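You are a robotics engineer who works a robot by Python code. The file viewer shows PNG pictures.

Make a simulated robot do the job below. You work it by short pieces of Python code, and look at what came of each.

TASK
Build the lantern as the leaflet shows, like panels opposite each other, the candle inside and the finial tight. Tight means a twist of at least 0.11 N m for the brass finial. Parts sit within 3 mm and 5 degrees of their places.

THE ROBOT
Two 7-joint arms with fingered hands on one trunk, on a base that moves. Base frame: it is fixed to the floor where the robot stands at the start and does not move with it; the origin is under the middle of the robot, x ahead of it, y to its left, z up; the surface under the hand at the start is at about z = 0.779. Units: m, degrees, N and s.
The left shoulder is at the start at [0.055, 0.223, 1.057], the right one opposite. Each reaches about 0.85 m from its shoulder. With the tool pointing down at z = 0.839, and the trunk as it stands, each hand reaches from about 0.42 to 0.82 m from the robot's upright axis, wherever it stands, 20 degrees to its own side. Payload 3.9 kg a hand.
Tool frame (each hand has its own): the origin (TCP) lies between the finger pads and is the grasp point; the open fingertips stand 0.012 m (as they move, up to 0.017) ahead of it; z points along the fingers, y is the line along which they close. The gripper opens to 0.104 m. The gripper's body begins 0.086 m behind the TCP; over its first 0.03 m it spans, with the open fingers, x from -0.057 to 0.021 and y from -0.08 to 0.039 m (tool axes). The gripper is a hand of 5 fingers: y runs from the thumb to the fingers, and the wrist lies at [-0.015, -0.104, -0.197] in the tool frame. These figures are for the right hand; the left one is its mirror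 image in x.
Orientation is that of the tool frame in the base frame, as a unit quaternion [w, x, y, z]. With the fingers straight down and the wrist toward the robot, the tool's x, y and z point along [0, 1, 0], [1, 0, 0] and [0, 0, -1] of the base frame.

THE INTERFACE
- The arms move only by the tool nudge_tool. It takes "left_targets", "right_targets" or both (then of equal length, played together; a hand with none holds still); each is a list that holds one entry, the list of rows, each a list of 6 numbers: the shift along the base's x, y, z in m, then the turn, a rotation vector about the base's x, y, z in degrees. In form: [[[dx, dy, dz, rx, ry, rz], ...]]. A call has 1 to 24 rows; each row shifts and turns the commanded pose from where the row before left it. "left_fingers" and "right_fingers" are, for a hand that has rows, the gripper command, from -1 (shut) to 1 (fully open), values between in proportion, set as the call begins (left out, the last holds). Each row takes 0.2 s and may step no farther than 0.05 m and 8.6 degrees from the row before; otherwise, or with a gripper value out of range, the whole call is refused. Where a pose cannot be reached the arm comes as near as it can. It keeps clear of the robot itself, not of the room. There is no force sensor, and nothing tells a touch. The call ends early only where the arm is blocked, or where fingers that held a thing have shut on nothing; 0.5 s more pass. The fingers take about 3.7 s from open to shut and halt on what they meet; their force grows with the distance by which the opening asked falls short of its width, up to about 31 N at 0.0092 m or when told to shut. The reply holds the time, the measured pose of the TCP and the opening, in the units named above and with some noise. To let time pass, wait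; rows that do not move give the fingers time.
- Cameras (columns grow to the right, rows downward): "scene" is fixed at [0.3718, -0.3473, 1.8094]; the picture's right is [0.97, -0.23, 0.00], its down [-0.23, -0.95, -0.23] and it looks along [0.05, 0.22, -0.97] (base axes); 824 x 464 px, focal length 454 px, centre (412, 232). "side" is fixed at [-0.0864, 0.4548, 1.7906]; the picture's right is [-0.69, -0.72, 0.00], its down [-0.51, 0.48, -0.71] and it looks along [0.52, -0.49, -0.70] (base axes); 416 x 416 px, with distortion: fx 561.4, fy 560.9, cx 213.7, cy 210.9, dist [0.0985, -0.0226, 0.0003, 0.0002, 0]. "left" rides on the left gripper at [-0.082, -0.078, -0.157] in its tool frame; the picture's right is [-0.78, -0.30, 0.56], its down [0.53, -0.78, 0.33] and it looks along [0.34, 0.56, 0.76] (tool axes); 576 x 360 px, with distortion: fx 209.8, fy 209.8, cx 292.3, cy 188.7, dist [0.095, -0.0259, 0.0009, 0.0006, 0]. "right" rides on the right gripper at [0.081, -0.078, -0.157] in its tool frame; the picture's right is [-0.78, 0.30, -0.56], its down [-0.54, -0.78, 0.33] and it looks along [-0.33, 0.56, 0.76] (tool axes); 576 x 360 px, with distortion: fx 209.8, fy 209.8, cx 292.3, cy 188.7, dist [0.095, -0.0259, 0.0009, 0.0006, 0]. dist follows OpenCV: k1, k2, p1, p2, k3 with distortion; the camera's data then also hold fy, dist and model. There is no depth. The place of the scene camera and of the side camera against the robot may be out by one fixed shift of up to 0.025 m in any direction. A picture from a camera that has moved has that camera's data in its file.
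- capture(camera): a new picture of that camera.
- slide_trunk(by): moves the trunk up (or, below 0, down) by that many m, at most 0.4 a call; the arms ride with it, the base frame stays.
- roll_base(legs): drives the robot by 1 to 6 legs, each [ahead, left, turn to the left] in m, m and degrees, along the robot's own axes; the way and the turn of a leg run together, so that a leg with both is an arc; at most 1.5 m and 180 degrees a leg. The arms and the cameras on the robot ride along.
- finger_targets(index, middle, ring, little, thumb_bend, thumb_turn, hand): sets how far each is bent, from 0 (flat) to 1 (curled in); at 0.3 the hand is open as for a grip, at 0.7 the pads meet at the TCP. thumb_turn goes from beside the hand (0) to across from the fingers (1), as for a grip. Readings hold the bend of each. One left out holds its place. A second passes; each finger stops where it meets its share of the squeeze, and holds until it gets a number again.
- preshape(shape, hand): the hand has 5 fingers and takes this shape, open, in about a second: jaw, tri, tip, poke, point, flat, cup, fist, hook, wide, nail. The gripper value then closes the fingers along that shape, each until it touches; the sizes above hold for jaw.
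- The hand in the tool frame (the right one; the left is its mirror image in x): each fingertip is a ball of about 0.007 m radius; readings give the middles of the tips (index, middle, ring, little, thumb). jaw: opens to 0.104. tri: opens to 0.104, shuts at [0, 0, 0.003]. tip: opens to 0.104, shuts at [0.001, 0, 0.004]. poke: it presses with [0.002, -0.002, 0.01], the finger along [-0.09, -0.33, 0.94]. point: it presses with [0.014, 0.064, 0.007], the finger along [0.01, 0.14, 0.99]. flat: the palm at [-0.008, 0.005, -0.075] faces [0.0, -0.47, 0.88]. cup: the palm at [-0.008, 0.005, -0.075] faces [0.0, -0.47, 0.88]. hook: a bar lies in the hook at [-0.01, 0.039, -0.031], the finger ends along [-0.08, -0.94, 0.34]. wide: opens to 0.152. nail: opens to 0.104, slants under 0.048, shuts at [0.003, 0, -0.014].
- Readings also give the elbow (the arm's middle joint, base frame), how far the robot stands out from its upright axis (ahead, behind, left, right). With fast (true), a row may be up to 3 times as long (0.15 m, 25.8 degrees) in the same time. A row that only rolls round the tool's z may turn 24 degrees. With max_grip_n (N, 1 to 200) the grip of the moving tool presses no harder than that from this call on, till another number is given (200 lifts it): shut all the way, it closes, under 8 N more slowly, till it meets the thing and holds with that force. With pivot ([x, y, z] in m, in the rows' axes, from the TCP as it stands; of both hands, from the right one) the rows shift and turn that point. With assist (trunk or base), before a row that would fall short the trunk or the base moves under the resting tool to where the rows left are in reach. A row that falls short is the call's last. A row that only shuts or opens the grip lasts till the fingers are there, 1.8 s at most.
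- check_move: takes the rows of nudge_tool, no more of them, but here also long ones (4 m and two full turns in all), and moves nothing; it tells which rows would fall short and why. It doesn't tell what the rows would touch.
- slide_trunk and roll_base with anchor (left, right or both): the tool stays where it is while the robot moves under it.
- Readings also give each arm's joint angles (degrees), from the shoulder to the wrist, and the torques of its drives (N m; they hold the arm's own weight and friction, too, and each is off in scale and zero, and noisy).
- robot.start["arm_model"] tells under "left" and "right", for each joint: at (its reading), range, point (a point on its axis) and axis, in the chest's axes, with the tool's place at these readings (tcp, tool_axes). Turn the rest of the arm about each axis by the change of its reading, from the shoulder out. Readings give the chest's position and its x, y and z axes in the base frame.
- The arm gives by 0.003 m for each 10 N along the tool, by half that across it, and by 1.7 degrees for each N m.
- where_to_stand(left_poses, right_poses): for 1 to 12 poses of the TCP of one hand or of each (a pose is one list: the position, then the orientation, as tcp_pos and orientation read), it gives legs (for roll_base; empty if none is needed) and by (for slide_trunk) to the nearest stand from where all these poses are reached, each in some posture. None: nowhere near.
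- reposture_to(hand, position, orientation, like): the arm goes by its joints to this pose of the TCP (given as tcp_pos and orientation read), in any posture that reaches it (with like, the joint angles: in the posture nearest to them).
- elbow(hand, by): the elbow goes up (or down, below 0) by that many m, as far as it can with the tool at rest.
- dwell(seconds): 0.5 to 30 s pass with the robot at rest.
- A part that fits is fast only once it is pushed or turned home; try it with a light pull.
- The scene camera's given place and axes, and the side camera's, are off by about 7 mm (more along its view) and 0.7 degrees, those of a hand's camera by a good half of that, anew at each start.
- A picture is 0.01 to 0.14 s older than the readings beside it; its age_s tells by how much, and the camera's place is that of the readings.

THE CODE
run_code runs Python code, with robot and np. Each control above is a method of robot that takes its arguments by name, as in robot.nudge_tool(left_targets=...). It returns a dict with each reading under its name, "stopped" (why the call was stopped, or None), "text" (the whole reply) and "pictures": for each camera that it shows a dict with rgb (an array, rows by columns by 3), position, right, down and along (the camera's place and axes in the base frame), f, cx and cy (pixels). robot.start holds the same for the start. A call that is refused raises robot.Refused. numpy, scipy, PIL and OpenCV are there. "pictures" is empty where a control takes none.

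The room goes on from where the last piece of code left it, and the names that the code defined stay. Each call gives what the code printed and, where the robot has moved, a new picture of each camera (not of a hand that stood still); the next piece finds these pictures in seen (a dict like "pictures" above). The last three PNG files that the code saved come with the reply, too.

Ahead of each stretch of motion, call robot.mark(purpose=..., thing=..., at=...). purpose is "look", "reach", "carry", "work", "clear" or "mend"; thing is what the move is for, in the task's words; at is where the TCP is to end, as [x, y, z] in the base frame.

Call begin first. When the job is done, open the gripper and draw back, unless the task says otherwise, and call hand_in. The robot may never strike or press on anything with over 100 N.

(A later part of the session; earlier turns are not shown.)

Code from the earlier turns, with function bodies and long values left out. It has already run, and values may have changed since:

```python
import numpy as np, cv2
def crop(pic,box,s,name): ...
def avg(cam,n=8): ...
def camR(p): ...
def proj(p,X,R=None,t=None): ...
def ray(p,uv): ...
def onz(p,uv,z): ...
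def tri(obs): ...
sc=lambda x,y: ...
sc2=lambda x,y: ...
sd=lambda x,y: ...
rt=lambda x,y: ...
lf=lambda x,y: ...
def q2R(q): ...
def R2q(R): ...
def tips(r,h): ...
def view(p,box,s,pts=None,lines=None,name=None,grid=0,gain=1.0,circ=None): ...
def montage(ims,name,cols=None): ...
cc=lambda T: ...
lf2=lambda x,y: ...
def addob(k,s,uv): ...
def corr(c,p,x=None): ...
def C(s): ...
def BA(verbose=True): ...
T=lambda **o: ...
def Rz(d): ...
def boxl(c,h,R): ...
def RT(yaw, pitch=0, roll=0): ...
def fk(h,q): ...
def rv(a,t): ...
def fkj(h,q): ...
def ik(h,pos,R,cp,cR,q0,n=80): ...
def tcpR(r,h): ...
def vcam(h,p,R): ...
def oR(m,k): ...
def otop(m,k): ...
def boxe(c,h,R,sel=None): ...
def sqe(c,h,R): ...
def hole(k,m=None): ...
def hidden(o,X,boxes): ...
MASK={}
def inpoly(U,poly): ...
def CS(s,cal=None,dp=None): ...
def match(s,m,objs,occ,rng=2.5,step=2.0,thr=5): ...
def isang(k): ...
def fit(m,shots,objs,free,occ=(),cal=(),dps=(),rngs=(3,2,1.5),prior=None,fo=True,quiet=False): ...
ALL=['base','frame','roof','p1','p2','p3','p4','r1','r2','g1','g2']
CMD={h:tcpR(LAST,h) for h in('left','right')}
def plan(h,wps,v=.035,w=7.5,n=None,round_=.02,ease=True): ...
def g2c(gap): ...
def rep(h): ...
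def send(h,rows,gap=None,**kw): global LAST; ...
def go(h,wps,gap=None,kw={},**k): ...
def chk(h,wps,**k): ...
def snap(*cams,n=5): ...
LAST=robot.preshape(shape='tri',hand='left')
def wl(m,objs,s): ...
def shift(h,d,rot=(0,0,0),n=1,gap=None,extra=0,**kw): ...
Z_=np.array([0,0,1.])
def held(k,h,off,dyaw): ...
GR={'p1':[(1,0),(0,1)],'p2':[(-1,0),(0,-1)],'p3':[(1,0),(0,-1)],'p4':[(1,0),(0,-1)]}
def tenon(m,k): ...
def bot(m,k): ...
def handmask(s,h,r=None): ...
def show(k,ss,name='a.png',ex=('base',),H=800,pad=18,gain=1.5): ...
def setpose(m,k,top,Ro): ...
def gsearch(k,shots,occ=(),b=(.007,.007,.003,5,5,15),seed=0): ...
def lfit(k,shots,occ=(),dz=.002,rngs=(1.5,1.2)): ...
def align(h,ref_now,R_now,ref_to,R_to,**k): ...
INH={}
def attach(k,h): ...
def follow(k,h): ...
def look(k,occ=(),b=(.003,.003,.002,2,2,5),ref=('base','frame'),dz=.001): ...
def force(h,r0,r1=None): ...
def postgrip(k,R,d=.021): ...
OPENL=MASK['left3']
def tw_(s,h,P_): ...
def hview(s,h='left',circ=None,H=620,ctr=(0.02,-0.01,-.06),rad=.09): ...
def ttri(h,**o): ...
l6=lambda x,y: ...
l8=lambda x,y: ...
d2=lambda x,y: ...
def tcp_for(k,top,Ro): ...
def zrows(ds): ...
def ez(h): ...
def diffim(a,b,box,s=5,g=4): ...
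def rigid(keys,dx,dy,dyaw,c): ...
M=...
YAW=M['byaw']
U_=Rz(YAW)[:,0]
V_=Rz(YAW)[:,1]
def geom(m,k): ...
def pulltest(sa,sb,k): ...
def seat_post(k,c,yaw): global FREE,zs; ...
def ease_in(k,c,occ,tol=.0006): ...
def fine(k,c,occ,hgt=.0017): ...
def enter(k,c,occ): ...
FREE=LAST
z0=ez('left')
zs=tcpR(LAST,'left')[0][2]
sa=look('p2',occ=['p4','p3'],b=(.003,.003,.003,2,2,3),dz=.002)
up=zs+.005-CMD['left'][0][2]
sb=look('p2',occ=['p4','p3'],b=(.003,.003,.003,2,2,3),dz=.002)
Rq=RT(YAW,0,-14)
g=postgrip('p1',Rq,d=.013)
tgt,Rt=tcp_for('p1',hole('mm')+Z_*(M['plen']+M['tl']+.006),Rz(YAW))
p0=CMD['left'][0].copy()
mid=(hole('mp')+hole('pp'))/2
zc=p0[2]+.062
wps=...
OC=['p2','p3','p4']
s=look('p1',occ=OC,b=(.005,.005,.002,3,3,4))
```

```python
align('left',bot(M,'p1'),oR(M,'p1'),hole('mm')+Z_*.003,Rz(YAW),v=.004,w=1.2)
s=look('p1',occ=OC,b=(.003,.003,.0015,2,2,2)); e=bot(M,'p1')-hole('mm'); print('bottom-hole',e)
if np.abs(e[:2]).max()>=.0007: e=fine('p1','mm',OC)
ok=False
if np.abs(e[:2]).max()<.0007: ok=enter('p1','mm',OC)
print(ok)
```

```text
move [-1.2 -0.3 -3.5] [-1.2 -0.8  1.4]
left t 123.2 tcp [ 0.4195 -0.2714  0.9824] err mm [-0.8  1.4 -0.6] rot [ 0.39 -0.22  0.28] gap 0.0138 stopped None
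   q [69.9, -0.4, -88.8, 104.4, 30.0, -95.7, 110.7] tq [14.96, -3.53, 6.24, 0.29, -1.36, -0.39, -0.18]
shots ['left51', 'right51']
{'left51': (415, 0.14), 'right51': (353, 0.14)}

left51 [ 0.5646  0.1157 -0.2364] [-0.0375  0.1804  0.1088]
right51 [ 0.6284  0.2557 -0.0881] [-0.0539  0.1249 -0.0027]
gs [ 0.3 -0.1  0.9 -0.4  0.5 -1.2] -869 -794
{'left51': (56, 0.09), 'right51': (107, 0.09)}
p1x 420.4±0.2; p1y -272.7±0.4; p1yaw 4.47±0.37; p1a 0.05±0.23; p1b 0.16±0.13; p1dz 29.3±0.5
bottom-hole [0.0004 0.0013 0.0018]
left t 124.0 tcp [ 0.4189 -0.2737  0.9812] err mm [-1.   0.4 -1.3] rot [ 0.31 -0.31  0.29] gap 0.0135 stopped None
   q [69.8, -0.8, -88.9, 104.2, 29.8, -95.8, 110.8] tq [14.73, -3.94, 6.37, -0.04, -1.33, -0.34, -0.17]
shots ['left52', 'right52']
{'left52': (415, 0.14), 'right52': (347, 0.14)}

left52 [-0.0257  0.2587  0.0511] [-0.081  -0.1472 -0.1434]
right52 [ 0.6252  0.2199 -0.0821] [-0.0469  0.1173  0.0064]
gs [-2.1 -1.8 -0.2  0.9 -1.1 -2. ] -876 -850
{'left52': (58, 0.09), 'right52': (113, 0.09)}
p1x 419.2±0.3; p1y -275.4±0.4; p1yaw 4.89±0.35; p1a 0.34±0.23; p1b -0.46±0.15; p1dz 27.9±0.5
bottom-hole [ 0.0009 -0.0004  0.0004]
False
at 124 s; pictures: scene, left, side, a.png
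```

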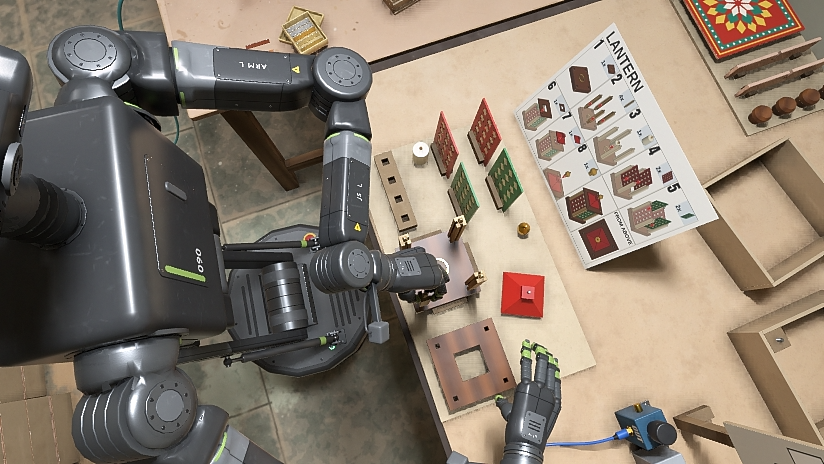

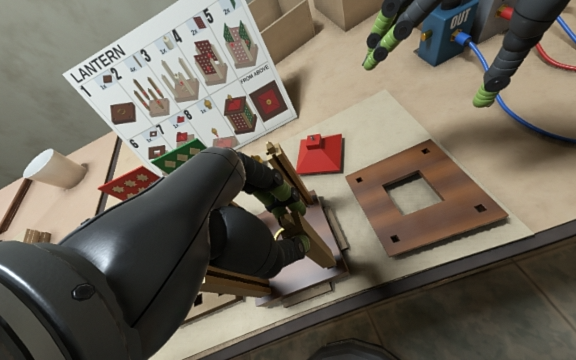

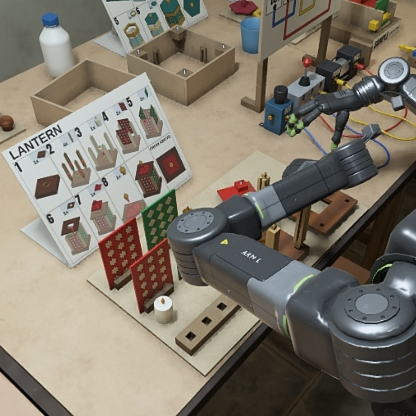

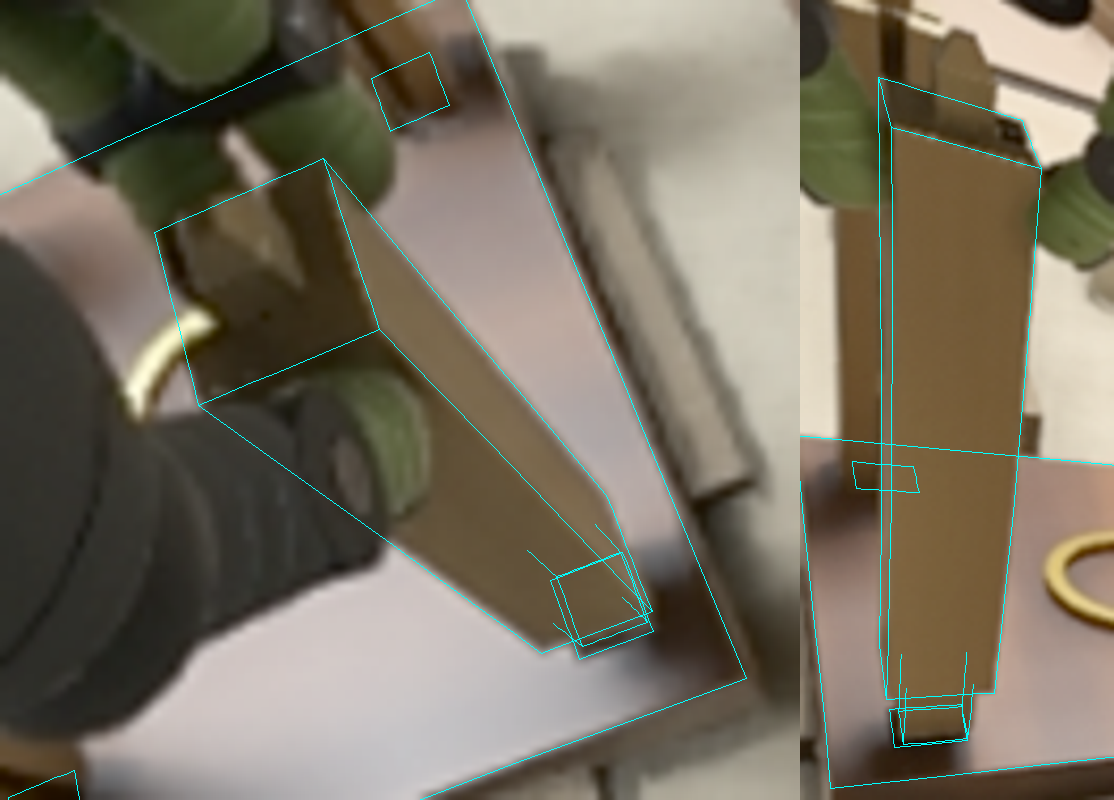

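```python
shift('left',[-.0005,.0005,.0012],n=2)
s=look('p1',occ=OC,b=(.003,.003,.0015,2,2,2)); e=bot(M,'p1')-hole('mm'); print('bottom-hole',e)
ok=False
if np.abs(e[:2]).max()<.0007: ok=enter('p1','mm',OC)
print(ok)
```

```text
left t 124.9 tcp [ 0.4186 -0.2735  0.9832] err mm [-0.8  0.1 -0.5] rot [ 0.31 -0.31  0.29] gap 0.0135 stopped None
   q [69.9, -0.6, -88.7, 104.5, 29.9, -96.0, 110.8] tq [15.47, -3.28, 6.32, 0.15, -1.29, -0.36, -0.18]
shots ['left53', 'right53']
{'left53': (414, 0.12), 'right53': (328, 0.16)}

left53 [0.5591 0.0278 0.5846] [-0.0025 -0.0534 -0.0674]
right53 [ 0.6114  0.2475 -0.063 ] [-0.06    0.1227 -0.0061]
gs [-1.2  0.3 -0.5  0.1 -0.5 -1.9] -861 -815
{'left53': (58, 0.08), 'right53': (99, 0.1)}
p1x 418.9±0.3; p1y -274.1±0.4; p1yaw 4.84±0.36; p1a 0.20±0.23; p1b -0.49±0.15; p1dz 29.1±0.5
bottom-hole [0.0008 0.0005 0.0016]
False
at 125 s; pictures: scene, side, a.png
```

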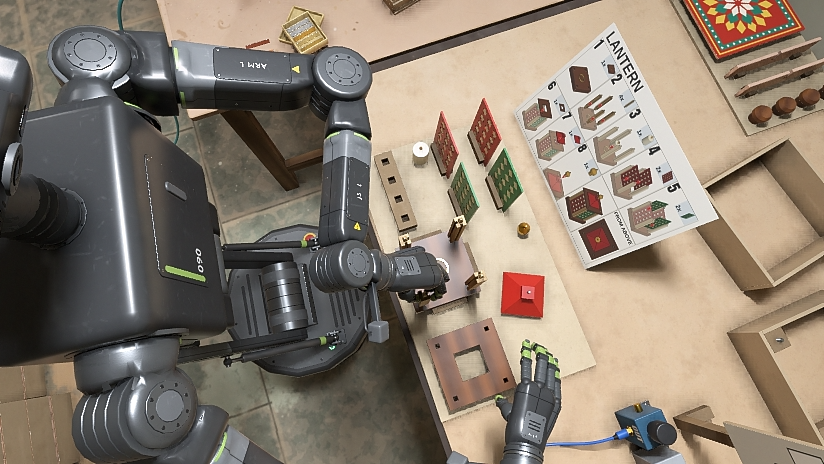

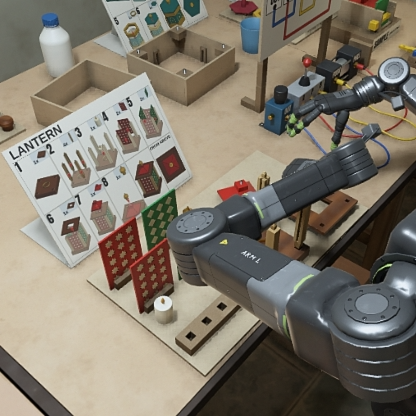

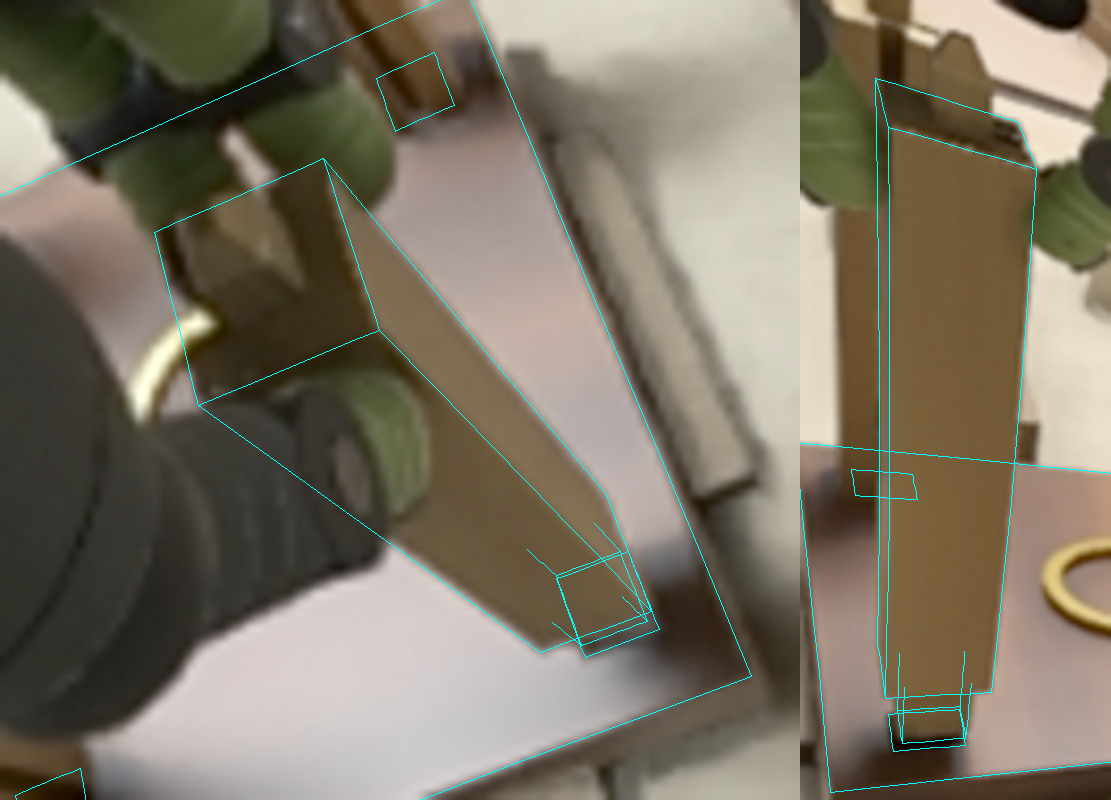

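```python
ok=enter('p1','mm',OC); print(ok)
if ok:
    FREE=LAST; z0=ez('left'); rem=bot(M,'p1')[2]-hole('mm')[2]+M['tl']
    robot.mark(purpose='work',thing='post',at=list(tcpR(LAST,'left')[0]-Z_*rem))
    send('left',zrows(-(rem+.007)*np.array([.12,.2,.2,.2,.16,.08,.04]))); force('left',FREE); print('give',ez('left')-z0)
    look('p1',occ=OC,b=(.003,.003,.003,2,2,3),dz=.002); print('bottom-hole',bot(M,'p1')-hole('mm'))
```

```text
left t 125.9 tcp [ 0.4172 -0.2733  0.977 ] err mm [-1.6  0.6 -1.4] rot [ 0.31 -0.31  0.29] gap 0.0135 stopped None
   q [69.4, -0.7, -89.2, 104.2, 29.3, -95.6, 110.9] tq [15.12, -3.07, 6.42, 0.58, -1.33, -0.28, -0.23]
   ext F [ 0.6 -0.6 -0.3] T [0.13 0.11 0.12]
give -0.0008636725411518276
shots ['left54', 'right54']
{'left54': (412, 0.13), 'right54': (358, 0.15)}

left54 [0.8211 0.0145 0.3665] [-0.0189  0.0062 -0.1337]
right54 [ 0.6037  0.1974 -0.0538] [-0.0369  0.1155 -0.0023]
gs [-0.4 -2.4  1.3  0.4 -0.4 -1.9] -887 -712
{'left54': (56, 0.07), 'right54': (98, 0.08)}
p1x 418.3±0.2; p1y -275.2±0.4; p1yaw 4.89±0.38; p1a 0.26±0.23; p1b -0.51±0.14; p1dz 24.3±0.5
bottom-hole [ 0.0002 -0.0005 -0.0031]
True
left t 127.8 tcp [ 0.4184 -0.2743  0.954 ] err mm [-0.4 -0.4  2.2] rot [ 0.4  -0.39  0.31] gap 0.0134 stopped None
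   q [67.0, -0.4, -91.2, 102.7, 26.5, -93.3, 111.4] tq [13.46, -3.14, 4.49, 0.13, -0.57, -0.52, -0.3]
   ext F [1.3 0.  4.5] T [-0.12  0.07 -0.15]
give 0.0035773771650667863
shots ['left55', 'right55']
{'left55': (434, 0.12), 'right55': (209, 0.17)}

left55 [0.6358 0.0298 0.7987] [ 0.0201 -0.1117 -0.084 ]
right55 [ 0.7001  0.0966 -0.1739] [-0.0663  0.1453 -0.0683]
gs [-2.9 -0.1  3.   0.6 -0.6 -2.2] -619 -355
{'left55': (58, 0.09), 'right55': (49, 0.08)}
p1x 419.9±0.8; p1y -274.1±0.6; p1yaw 5.32±0.57; p1a 0.02±0.29; p1b 0.27±0.37; p1dz 5.1±0.5
bottom-hole [-0.0004 -0.0002 -0.0224]
at 128 s; pictures: scene, left, side, a.png
```

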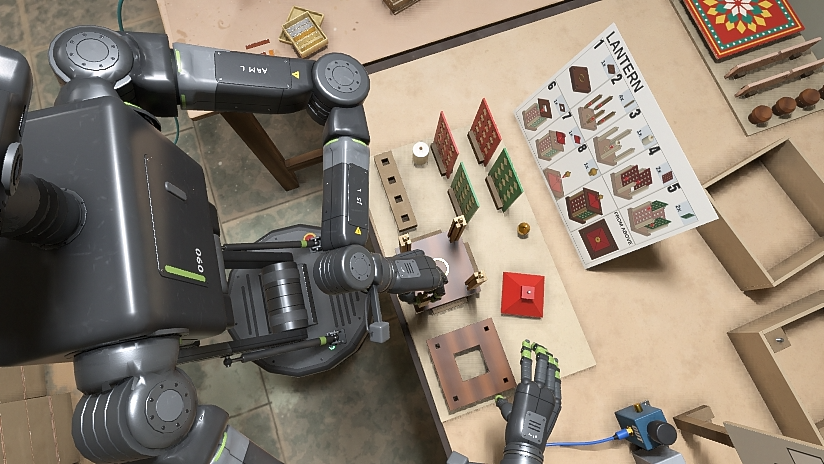

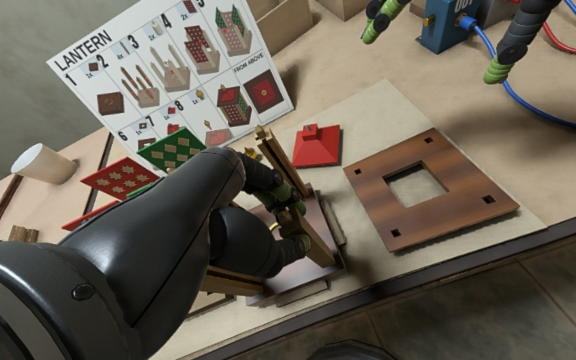

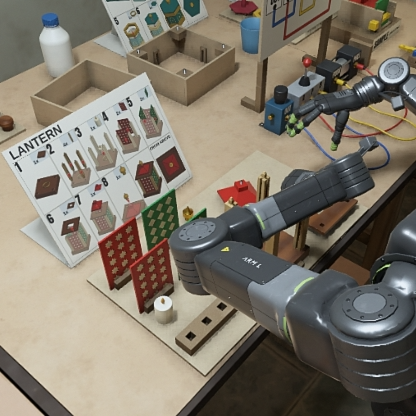

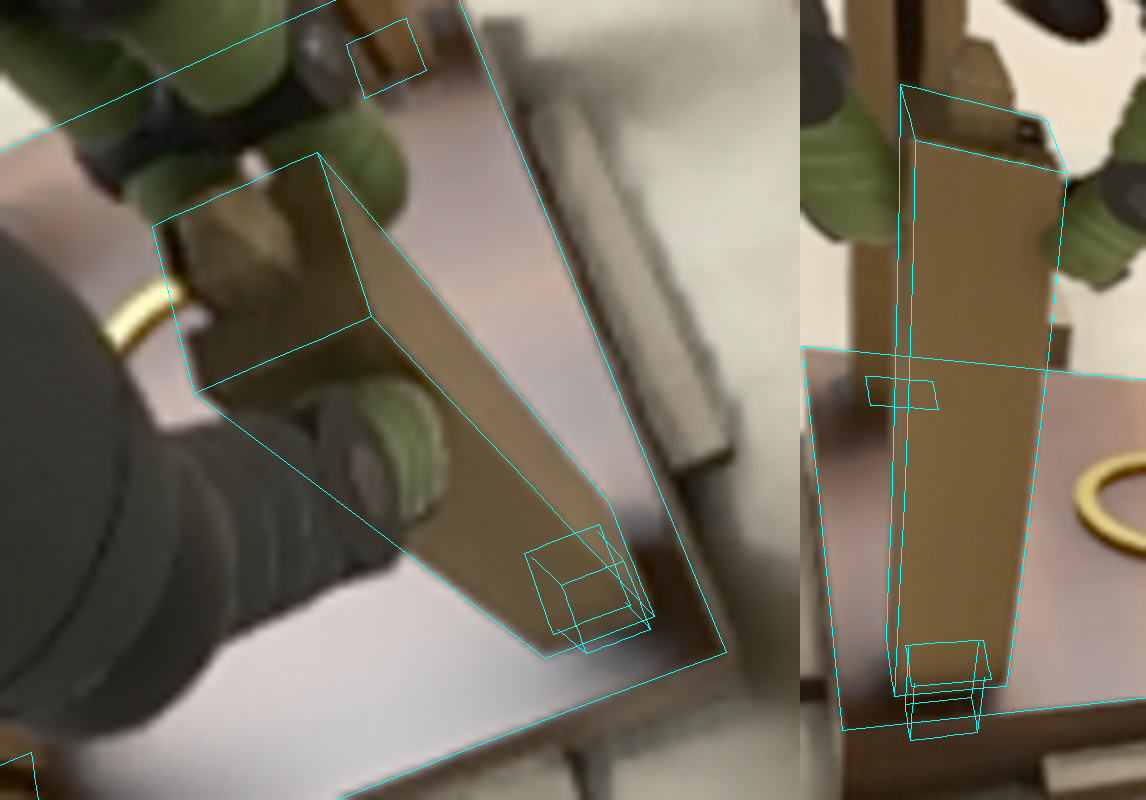

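```python
setpose(M,'p1',hole('mm')+Z_*M['plen'],Rz(YAW)); M['p1bot']=0
def knee(a,b,l1,l2,sg):
    a=np.array(a);b=np.array(b);d=np.linalg.norm(b-a);u=(b-a)/d; x=(l1*l1-l2*l2+d*d)/(2*d); h=np.sqrt(max(l1*l1-x*x,0)); n=np.cross([1,0,0],u); n*=np.sign(n[1])*sg/np.linalg.norm(n); return a+u*x+n*h
def handcaps(g):
    y=g/2+.007; C_=[]
    for mcp,tip,l1,l2 in(((-.013,.0315,-.081),(-.009,y,.004),.0455,.043),((.007,.036,-.083),(.0087,y,.004),.049,.045)):
        k=knee(mcp,tip,l1,l2,1); C_+=[(mcp,k,.0095),(k,tip,.008)]
    C_+=[((.028,.03,-.083),(.027,.02,-.036),.0095),((.027,.02,-.036),(.026,-.008,-.045),.008),((.049,.017,-.082),(.047,.012,-.042),.009),((.047,.012,-.042),(.041,-.008,-.048),.008)]
    C_+=[((-.010,-.022,-.093),(-.009,-.032,-.052),.0145),((-.009,-.032,-.05),(-.003,-y-.007,-.018),.010),((-.003,-y-.007,-.018),(0,-y,.003),.0085)]
    for x0,y0,x1 in((-.010,.022,-.003),(.007,.027,.010),(.027,.022,.022),(.046,.012,.033)): C_.append(((x0,y0,-.088),(x1,-.035,-.122),.013 if x0>.04 else .015))
    C_+=[((.015,-.05,-.138),(.015,-.104,-.197),.039),((-.081,-.082,-.163),(-.081,-.082,-.163),.022)]
    return C_
def handsph(g,n=6):
    return np.array([np.r_[np.array(a)*(1-t)+np.array(b)*t,r] for a,b,r in handcaps(g) for t in np.linspace(0,1,n)])
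def sdf(X,B):
    d=np.abs((X-B[0])@B[2])-B[1]; return np.linalg.norm(np.maximum(d,0),axis=1)+np.minimum(d.max(1),0)
def clear(p,R,S,boxes,lifts=(0,)):
    X=p+S[:,:3]@R.T; return min((sdf(X+Z_*l,B)-S[:,3]).min() for B in boxes for l in lifts)
PB=[geom(M,k)[0] for k in GR]+[(otop(M,k)+Z_*.007,np.array([.004,.004,.007]),Rz(YAW)) for k in GR]
S=handsph(.048,4)
montage([hview(s_,circ=[(a[:3],a[3]) for a in S],rad=.13,ctr=(0.01,-.02,-.08)) for s_ in['side3','side12','scene3','scene12','right22','scene22']],'a.png',3)
# candle and ring
def circle(c,r,n=48): t=np.linspace(0,2*np.pi,n+1); X=c+r*np.c_[np.cos(t),np.sin(t),0*t]; return list(zip(X[:-1],X[1:]))
CAND=np.array([.5005,.0605,.839]); bc=np.array([M['bx'],M['by'],M['bz']])
def at(s_,X,rad,H=500,**k):
    cam=CS(s_); u=proj(cam,X)[0]; r=int(cam['f']*rad/((X-cam['position'])@cam['along']))+2
    return view(cam,(int(u[0])-r,int(u[1])-r,int(u[0])+r,int(u[1])+r),H/(2*r),**k)
s=snap('scene','side')
Lc=circle(CAND,.0175)+circle(np.r_[CAND[:2],.791],.0175); Lr=circle(bc+Z_*.005,.0195)+circle(bc+Z_*.005,.025)
montage([at(a,CAND-Z_*.015,.04,lines=Lc) for a in(s[0],s[1],'right48')]+[at(a,bc,.035,lines=Lr) for a in('left49','left32','right48')],'b.png',3)
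```

```text
shots ['scene56', 'side56']
at 128 s; pictures: a.png, b.png
```

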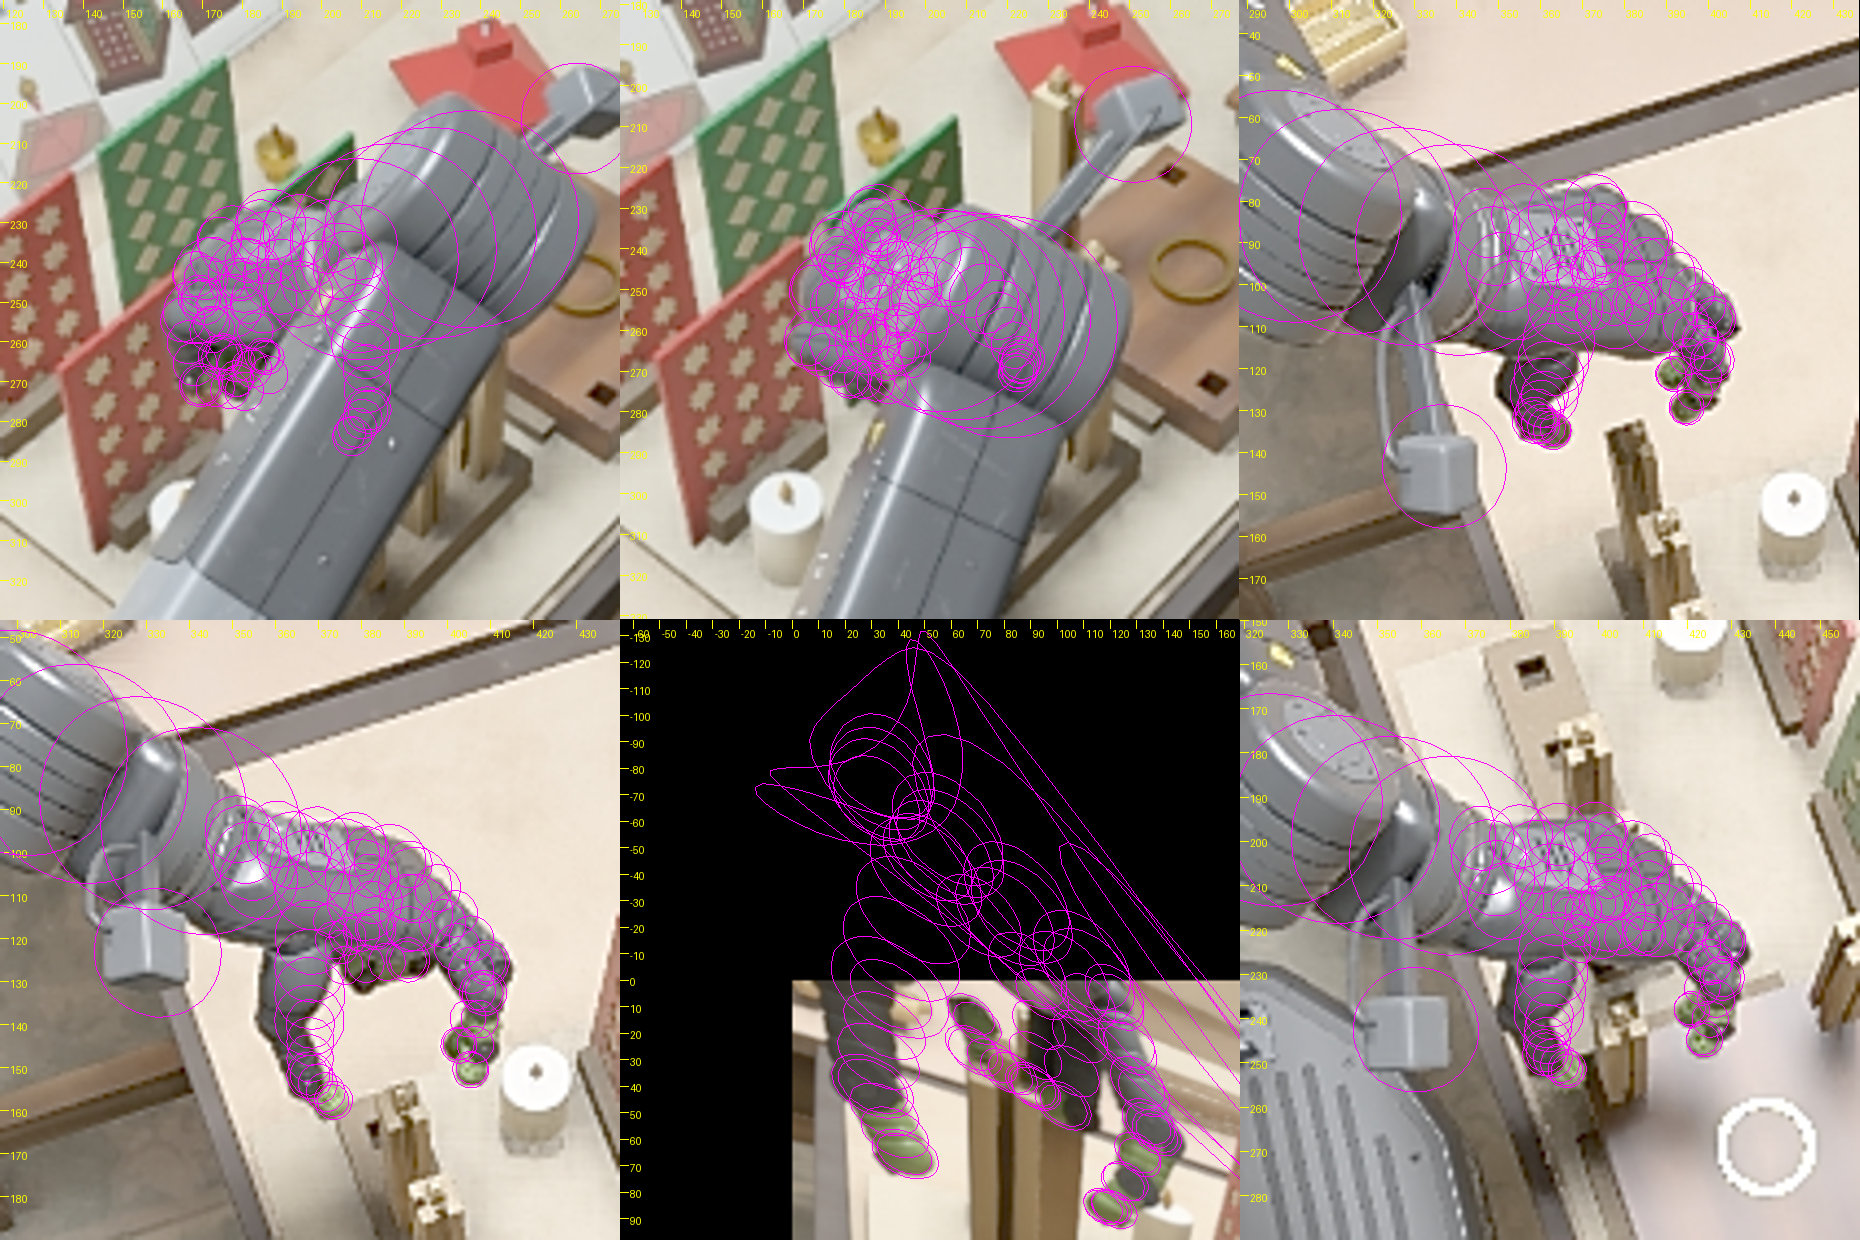

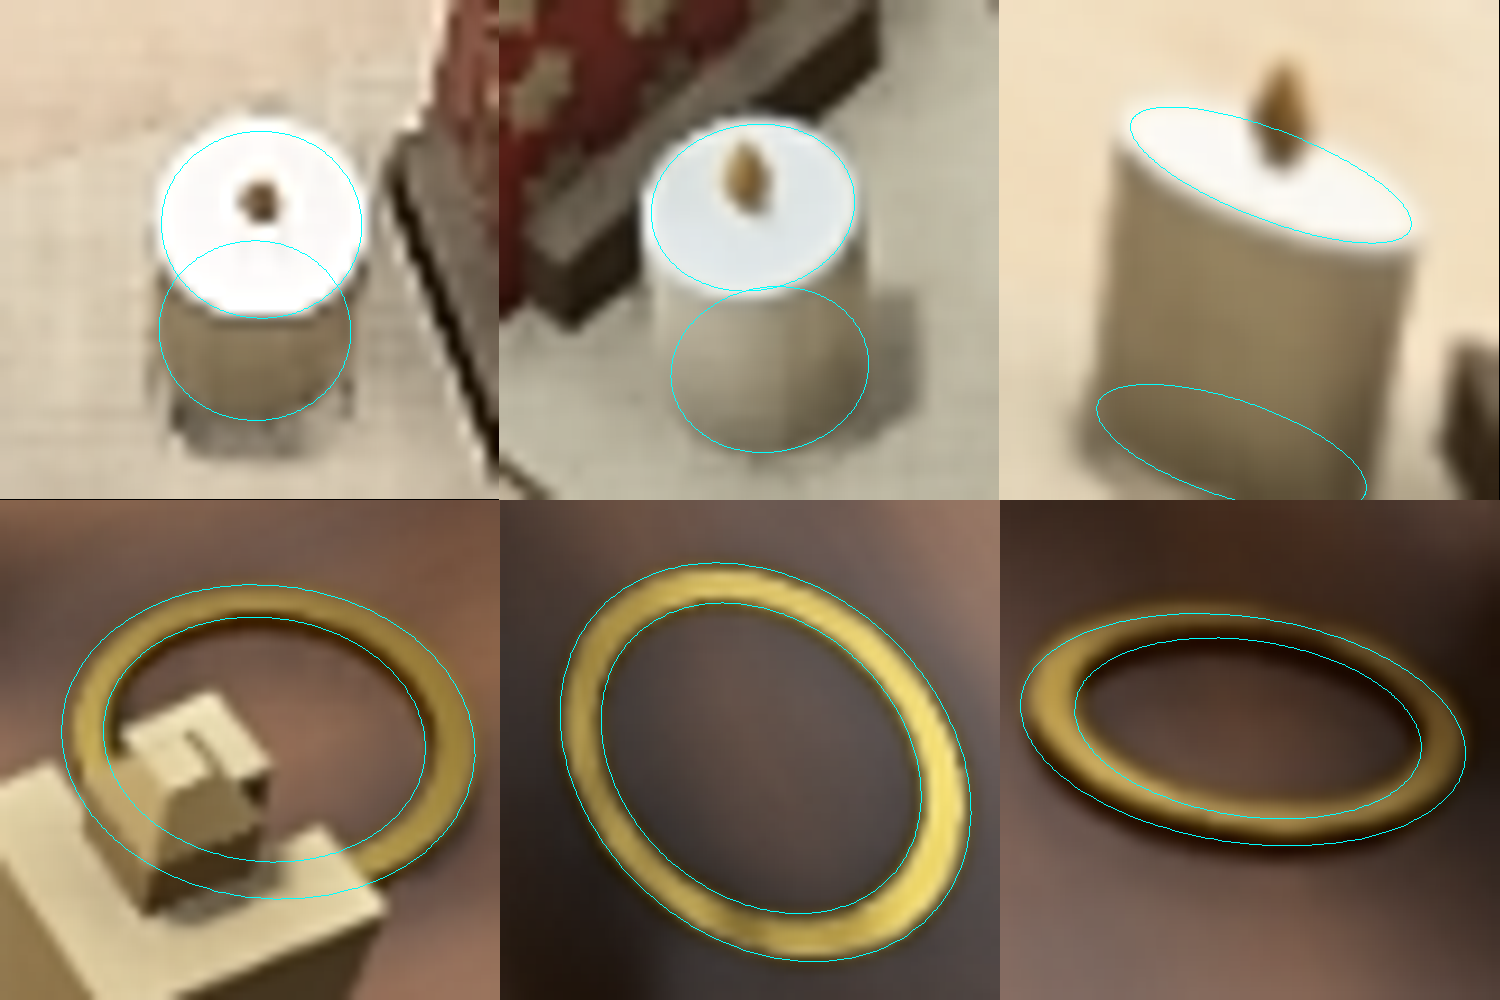

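```python
_hc=handcaps
def handcaps(g):
    C_=_hc(g); y=g/2+.007
    C_[8]=((-.010,-.026,-.093),(-.009,-.039,-.054),.0145); C_[9]=((-.009,-.040,-.05),(-.003,-y-.009,-.018),.010); return C_
S=handsph(.05,6); CAND=np.array([.5005,.0615,.839]); CH=.048
CG=np.array([0,-.002,.003])
res=[]
for yaw in range(-120,-54,5):
  for pitch in range(-20,26,5):
    for roll in range(-10,31,5):
        R=RT(YAW+yaw,pitch,roll); p=bc+Z_*(CH-.012)-R@CG
        res.append((clear(p,R,S,PB,lifts=(0,.02,.04,.06,.08)),yaw,pitch,roll))
res.sort(reverse=True)
PAN=[geom(M,k)[0] for k in('r1','g1')]
for c,yaw,pitch,roll in res[:14]+[r for r in res if abs(r[2])<=5 and abs(r[3])<=10][:8]:
    pk=[round(1000*clear(CAND-Z_*.012-RT(YAW+y,pitch,roll)@CG,RT(YAW+y,pitch,roll),handsph(.058),PAN,lifts=(0,.03,.06)),1) for y in(-60,-90,-105,-120)]
    print(round(c*1000,1),yaw,pitch,roll,'pick',pk)
```

```text
14.0 -85 5 5 pick [np.float64(-9.0), np.float64(-4.5), np.float64(1.7), np.float64(6.4)]
13.6 -85 0 5 pick [np.float64(-5.8), np.float64(-4.5), np.float64(0.7), np.float64(1.5)]
12.6 -90 0 5 pick [np.float64(-5.8), np.float64(-4.5), np.float64(0.7), np.float64(1.5)]
12.4 -80 5 5 pick [np.float64(-9.0), np.float64(-4.5), np.float64(1.7), np.float64(6.4)]
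12.2 -75 10 10 pick [np.float64(-6.4), np.float64(0.0), np.float64(7.3), np.float64(14.6)]
11.8 -100 -5 10 pick [np.float64(0.6), np.float64(0.2), np.float64(3.9), np.float64(7.0)]
11.3 -75 5 5 pick [np.float64(-9.0), np.float64(-4.5), np.float64(1.7), np.float64(6.4)]
10.9 -90 5 5 pick [np.float64(-9.0), np.float64(-4.5), np.float64(1.7), np.float64(6.4)]
10.8 -70 0 0 pick [np.float64(-10.9), np.float64(-9.5), np.float64(-4.3), np.float64(-6.1)]
10.7 -85 -5 5 pick [np.float64(-3.6), np.float64(-4.4), np.float64(-0.4), np.float64(-0.3)]
10.5 -100 0 10 pick [np.float64(-1.8), np.float64(0.1), np.float64(5.1), np.float64(9.5)]
10.5 -75 0 0 pick [np.float64(-10.9), np.float64(-9.5), np.float64(-4.3), np.float64(-6.1)]
10.4 -65 10 15 pick [np.float64(-2.4), np.float64(4.9), np.float64(12.1), np.float64(19.3)]
10.4 -90 -5 5 pick [np.float64(-3.6), np.float64(-4.4), np.float64(-0.4), np.float64(-0.3)]
14.0 -85 5 5 pick [np.float64(-9.0), np.float64(-4.5), np.float64(1.7), np.float64(6.4)]
13.6 -85 0 5 pick [np.float64(-5.8), np.float64(-4.5), np.float64(0.7), np.float64(1.5)]
12.6 -90 0 5 pick [np.float64(-5.8), np.float64(-4.5), np.float64(0.7), np.float64(1.5)]
12.4 -80 5 5 pick [np.float64(-9.0), np.float64(-4.5), np.float64(1.7), np.float64(6.4)]
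11.8 -100 -5 10 pick [np.float64(0.6), np.float64(0.2), np.float64(3.9), np.float64(7.0)]
11.3 -75 5 5 pick [np.float64(-9.0), np.float64(-4.5), np.float64(1.7), np.float64(6.4)]
10.9 -90 5 5 pick [np.float64(-9.0), np.float64(-4.5), np.float64(1.7), np.float64(6.4)]
10.8 -70 0 0 pick [np.float64(-10.9), np.float64(-9.5), np.float64(-4.3), np.float64(-6.1)]
at 128 s; pictures: none, as the robot has not moved
```

```python
S58=handsph(.054)
for pitch,roll in((0,8),(3,8),(3,10),(5,9),(5,12),(-5,8)):
    pk={y:int(1000*clear(CAND-Z_*.012-RT(YAW+y,pitch,roll)@CG,RT(YAW+y,pitch,roll),S58,PAN,lifts=(0,.03,.06))) for y in(45,30,0,-105,-115,-125,-135)}
    pl={y:int(1000*clear(bc+Z_*(CH-.012)-RT(YAW+y,pitch,roll)@CG,RT(YAW+y,pitch,roll),S,PB,lifts=(0,.02,.04,.06,.08))) for y in range(-105,-69,5)}
    print(pitch,roll,pk,pl)
Rk=RT(YAW-120,4,9); gk=CAND-Z_*.012-Rk@CG; Rpl=RT(YAW-88,4,9); gp=bc+Z_*(CH-.012)-Rpl@CG
p0=CMD['left'][0].copy()
chk('left',[(p0+Z_*.065,None),(np.r_[gk[:2],1.01]-U_*.02,Rk),(gk,Rk),(np.r_[gk[:2],1.0]-U_*.02,Rk),(np.r_[gp[:2],1.0],Rpl),(gp,Rpl)])
cp=np.array(LAST['chest position']); cR=np.array(LAST['chest axes']).T
for p_,R_ in((gk,Rk),(gp,Rpl)):
    q,e=ik('left',p_,R_,cp,cR,LAST['left_joint angles']); print(q.round(),e,(cp+fkj('left',q)[2][[3,5]]@cR.T))
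```

```text
0 8 {45: -7, 30: -11, 0: -11, -105: 3, -115: 6, -125: 3, -135: -1} {-105: 7, -100: 11, -95: 13, -90: 10, -85: 6, -80: 2, -75: 0, -70: -3}
3 8 {45: -8, 30: -11, 0: -11, -105: 3, -115: 8, -125: 6, -135: 2} {-105: 8, -100: 10, -95: 11, -90: 12, -85: 9, -80: 6, -75: 3, -70: 1}
3 10 {45: -9, 30: -11, 0: -11, -105: 5, -115: 10, -125: 9, -135: 4} {-105: 7, -100: 8, -95: 9, -90: 7, -85: 4, -80: 2, -75: 0, -70: -1}
5 9 {45: -10, 30: -11, 0: -11, -105: 5, -115: 9, -125: 10, -135: 6} {-105: 6, -100: 7, -95: 8, -90: 11, -85: 9, -80: 7, -75: 5, -70: 4}
5 12 {45: -11, 30: -11, 0: -11, -105: 8, -115: 12, -125: 15, -135: 10} {-105: 4, -100: 5, -95: 5, -90: 5, -85: 3, -80: 1, -75: 0, -70: 0}
-5 8 {45: -4, 30: -8, 0: -11, -105: 2, -115: 4, -125: 1, -135: -5} {-105: 3, -100: 7, -95: 12, -90: 8, -85: 4, -80: 0, -75: -5, -70: -10}
24 every row is in reach
left fingertips at the last pose, as now bent (base frame): [[0.462, -0.231, 0.851], [0.48, -0.229, 0.855], [0.484, -0.213, 0.927], [0.495, -0.211, 0.933], [0.467, -0.202, 0.855]]
[ 64.  41. -88.  75. -70.  60.  82.] 3.422684791950428e-13 [[0.2841 0.3007 1.1418]
 [0.5229 0.1485 1.0338]]
[ 54.  11. -76.  84.  55. -57. -19.] 2.1164013021626904e-13 [[ 0.3141  0.1464  1.0665]
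 [ 0.4432 -0.1277  1.0617]]
at 128 s; pictures: scene, side
```

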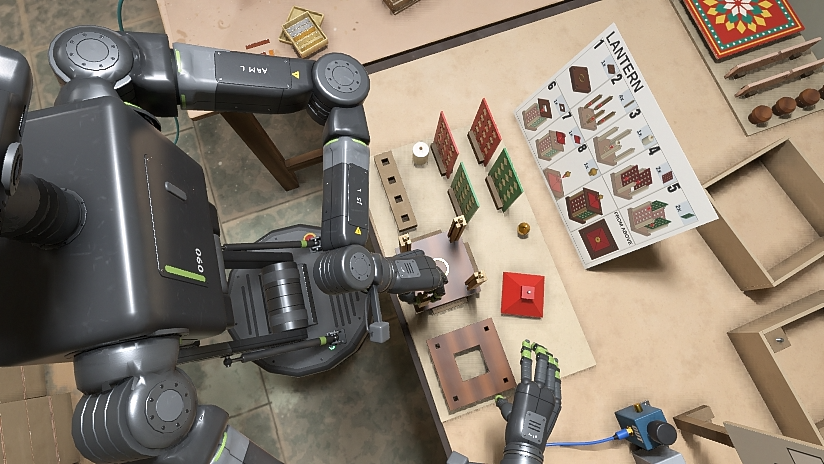

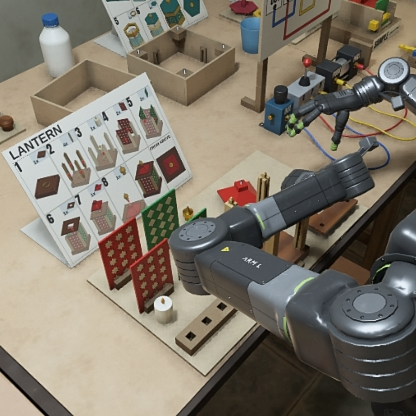

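```python
class Only:
    def __init__(s,o): s.o=o
    def __matmul__(s,v): return 1.0 if np.linalg.norm(np.cross(v/np.linalg.norm(v),s.o))<.25 else -1.0
SILC=[]; M.update(cx=CAND[0],cy=CAND[1],cyaw=0.,ca=0.,cb=0.,cdz=0.,cr=.0186,chh=.048)
_otop=otop
def otop(m,k): return np.array([m['cx'],m['cy'],.839+m['cdz']]) if k=='c' else _otop(m,k)
_geom3=geom
def geom(m,k):
    if k!='c': return _geom3(m,k)
    R=oR(m,k); top=otop(m,k); r=m['cr']; z=R[:,2]; E=[]
    for a in np.arange(16)*np.pi/8:
        n=R@[np.cos(a),np.sin(a),0]; t=np.cross(z,n)*.0036
        E.append((top+n*r*.997-t,top+n*r*.997+t,[z])); b=top-z*m['chh']
        if m.get('cbot'): E.append((b+n*r*.997-t,b+n*r*.997+t,[n]))
    for o in SILC:
        v=o-top; w=v-z*(v@z); d=np.linalg.norm(w); w/=d; al=np.arccos(min(r/d,1))
        for sg in(-1,1):
            n=w*np.cos(al)+sg*np.cross(z,w)*np.sin(al); E.append((top+n*r,top+n*r-z*m['chh'],[Only(v/np.linalg.norm(v))]))
    return (top-z*m['chh']/2,np.array([r*.9,r*.9,m['chh']/2]),R),E
_bot=bot
def bot(m,k): return otop(m,k)-oR(m,k)[:,2]*m['chh'] if k=='c' else _bot(m,k)
robot.mark(purpose='clear',thing='post',at=list(tcpR(LAST,'left')[0]+Z_*.06))
send('left',zrows([.002,.001,0,0]),gap=.054)
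Rk=RT(YAW-118,4,9); gk=CAND-Z_*.012-Rk@CG; Rpl=RT(YAW-91,4,9)
p0=CMD['left'][0].copy()
robot.mark(purpose='reach',thing='candle',at=list(gk))
go('left',[(p0+Z_*.068,None),(np.r_[gk[:2],1.015]-U_*.02,Rk),(gk+Z_*.07-U_*.008,Rk),(gk+Z_*.045,Rk)],v=.032,round_=.02)
s=snap('left','right','scene','side'); MASK[s[0]]=OPENL
montage([at(a,CAND,.07,H=700,lines=wl(M,['c','r1'],a),gain=1.3) for a in s[:2]],'a.png')
```

```text
left t 129.1 tcp [ 0.4177 -0.2761  0.9543] err mm [-1.1 -2.2 -0.5] rot [ 0.48 -0.31  0.21] gap 0.0498 stopped None
   q [67.5, -0.5, -91.7, 102.7, 27.0, -93.2, 111.9] tq [15.05, -3.77, 6.24, 0.51, -1.28, -0.38, -0.2]
left t 135.1 tcp [0.4989 0.0599 0.8739] err mm [-0.3  0.2 -0.9] rot [-0.27  0.26  0.4 ] gap 0.0545 stopped None
   q [69.2, 44.4, -89.7, 81.2, 111.7, -60.5, -91.1] tq [16.35, 1.81, 6.49, -0.39, 0.03, -0.1, -0.14]
shots ['left57', 'right57', 'scene57', 'side57']
at 135 s; pictures: scene, left, side, a.png
```

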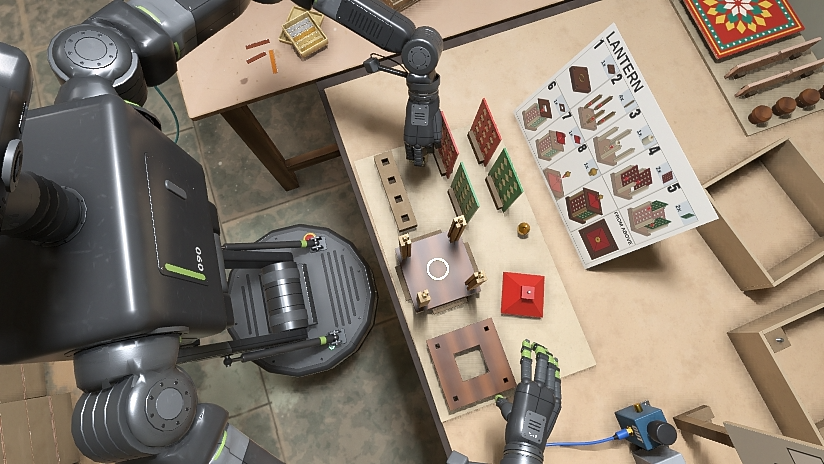

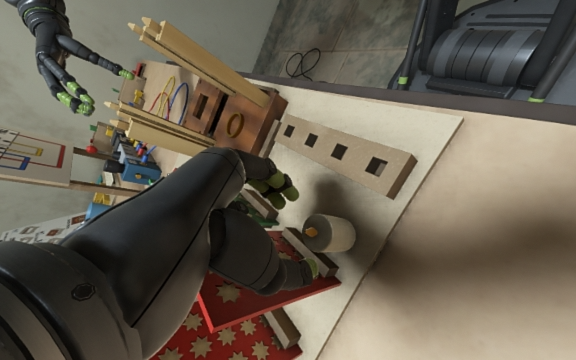

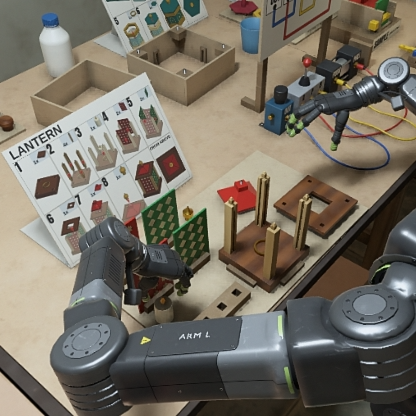

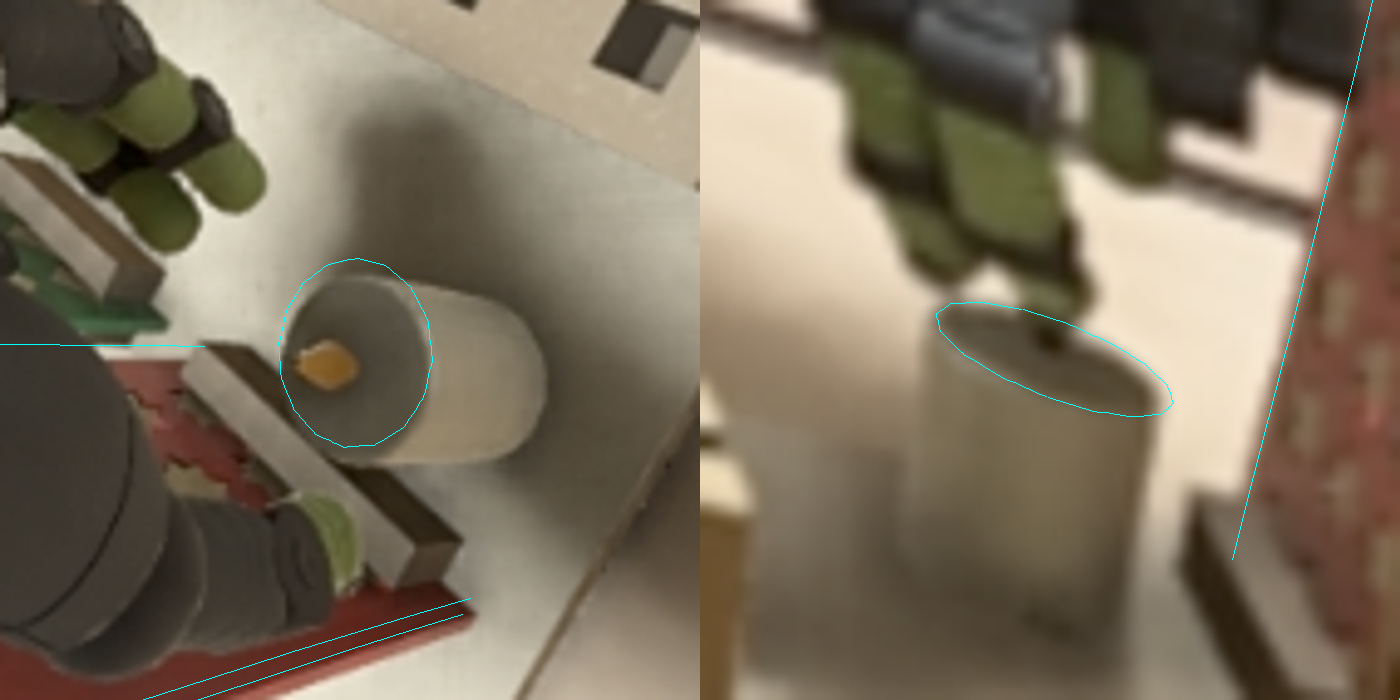

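```python
handmask('right57','left'); handmask('scene57','left')
MASK['side57']=[[(40,416),(60,250),(110,210),(200,255),(200,300),(416,280),(416,416)]]
MASK['side56']=[[(160,215),(380,110),(416,180),(416,416),(300,416),(160,260)]]
MASK['scene56']=[[(300,0),(370,0),(370,235),(455,245),(455,310),(300,350)]]
fit(M,['left57'],['base','p1','p3','p4','p2','r1'],[],dps=['left57'],rngs=(4,3,2,1.5))
M['cy']+=.002; M['cbot']=1
SILC[:]=[CS(a)['position'] for a in('left57','right57','side56','scene56')]
fr=['cx','cy','cdz','cr','chh']
for k in['r1','r2','g1','g2']: fr+=[k+'x',k+'y',k+'yaw',k+'b']
for k in GR: fr+=[k+'x',k+'y',k+'yaw',k+'a',k+'b',k+'dz']
M=fit(M,['left57','right57','side56','scene56','scene57','side57','left31','left49'][:6],ALL+['c'],fr+['bx','by','byaw'],dps=['left57','right57'],rngs=(3,2,1.5))
for k,c in(('p1','mm'),('p2','pm'),('p3','mp'),('p4','pp')): print(k,otop(M,k)-hole(c))
montage([at(a,CAND,.07,H=700,lines=wl(M,['c','r1'],a),gain=1.3) for a in('left57','right57')],'a.png')
view(CS('left57'),(90,0,420,360),4,lines=wl(M,ALL,'left57'),gain=1.3,name='b.png')
```

```text
{'left57': (417, 0.15)}

left57 [-1.2599 -0.6661  0.0894] [0.1026 0.0909 0.1904]
{'left57': (572, 0.12), 'right57': (1501, 0.15), 'side56': (152, 0.26), 'scene56': (706, 0.12), 'scene57': (795, 0.13), 'side57': (789, 0.13)}
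cx 501.1±0.3; cy 62.0±0.4; cdz 0.4±0.6; cr 18.4±0.2; chh 49.5±0.8; r1x 556.1±0.1; r1y 42.6±0.3; r1yaw 5.29±0.21; r1b 3.42±0.12; r2x 650.4±0.1; r2y 52.5±0.3; r2yaw 4.88±0.22; r2b 3.39±0.24; g1x 566.7±0.1; g1y -74.8±0.3; g1yaw 4.86±0.17; g1b 3.16±0.13; g2x 661.2±0.1; g2y -66.9±0.3; g2yaw 4.97±0.22; g2b 3.30±0.24; p1x 419.4±0.1; p1y -274.1±0.3; p1yaw 5.66±0.33; p1a 0.39±0.24; p1b -0.04±0.07; p1dz 5.6±0.2; p2x 530.8±0.2; p2y -264.4±0.2; p2yaw -85.30±0.58; p2a -0.03±0.10; p2b 0.07±0.16; p2dz 5.4±0.3; p3x 409.7±0.1; p3y -162.6±0.3; p3yaw 5.48±0.42; p3a 0.23±0.27; p3b -0.00±0.10; p3dz 5.5±0.2; p4x 521.6±0.2; p4y -152.6±0.3; p4yaw -85.42±0.69; p4a -0.14±0.12; p4b -0.15±0.19; p4dz 5.3±0.2; bx 470.4±0.1; by -213.3±0.1; byaw 4.93±0.11
left57 [-0.3489 -1.2622  0.7381] [ 0.2177  0.0212 -0.0911]
right57 [0.7513 0.2421 0.0501] [-0.0841  0.0772  0.0063]
p1 [-0.0001 -0.0003  0.1498]
p2 [-0.0001 -0.0002  0.1496]
p3 [-0.0002 -0.0001  0.1498]
p4 [0.0003 0.0002 0.1496]
at 135 s; pictures: a.png, b.png
```

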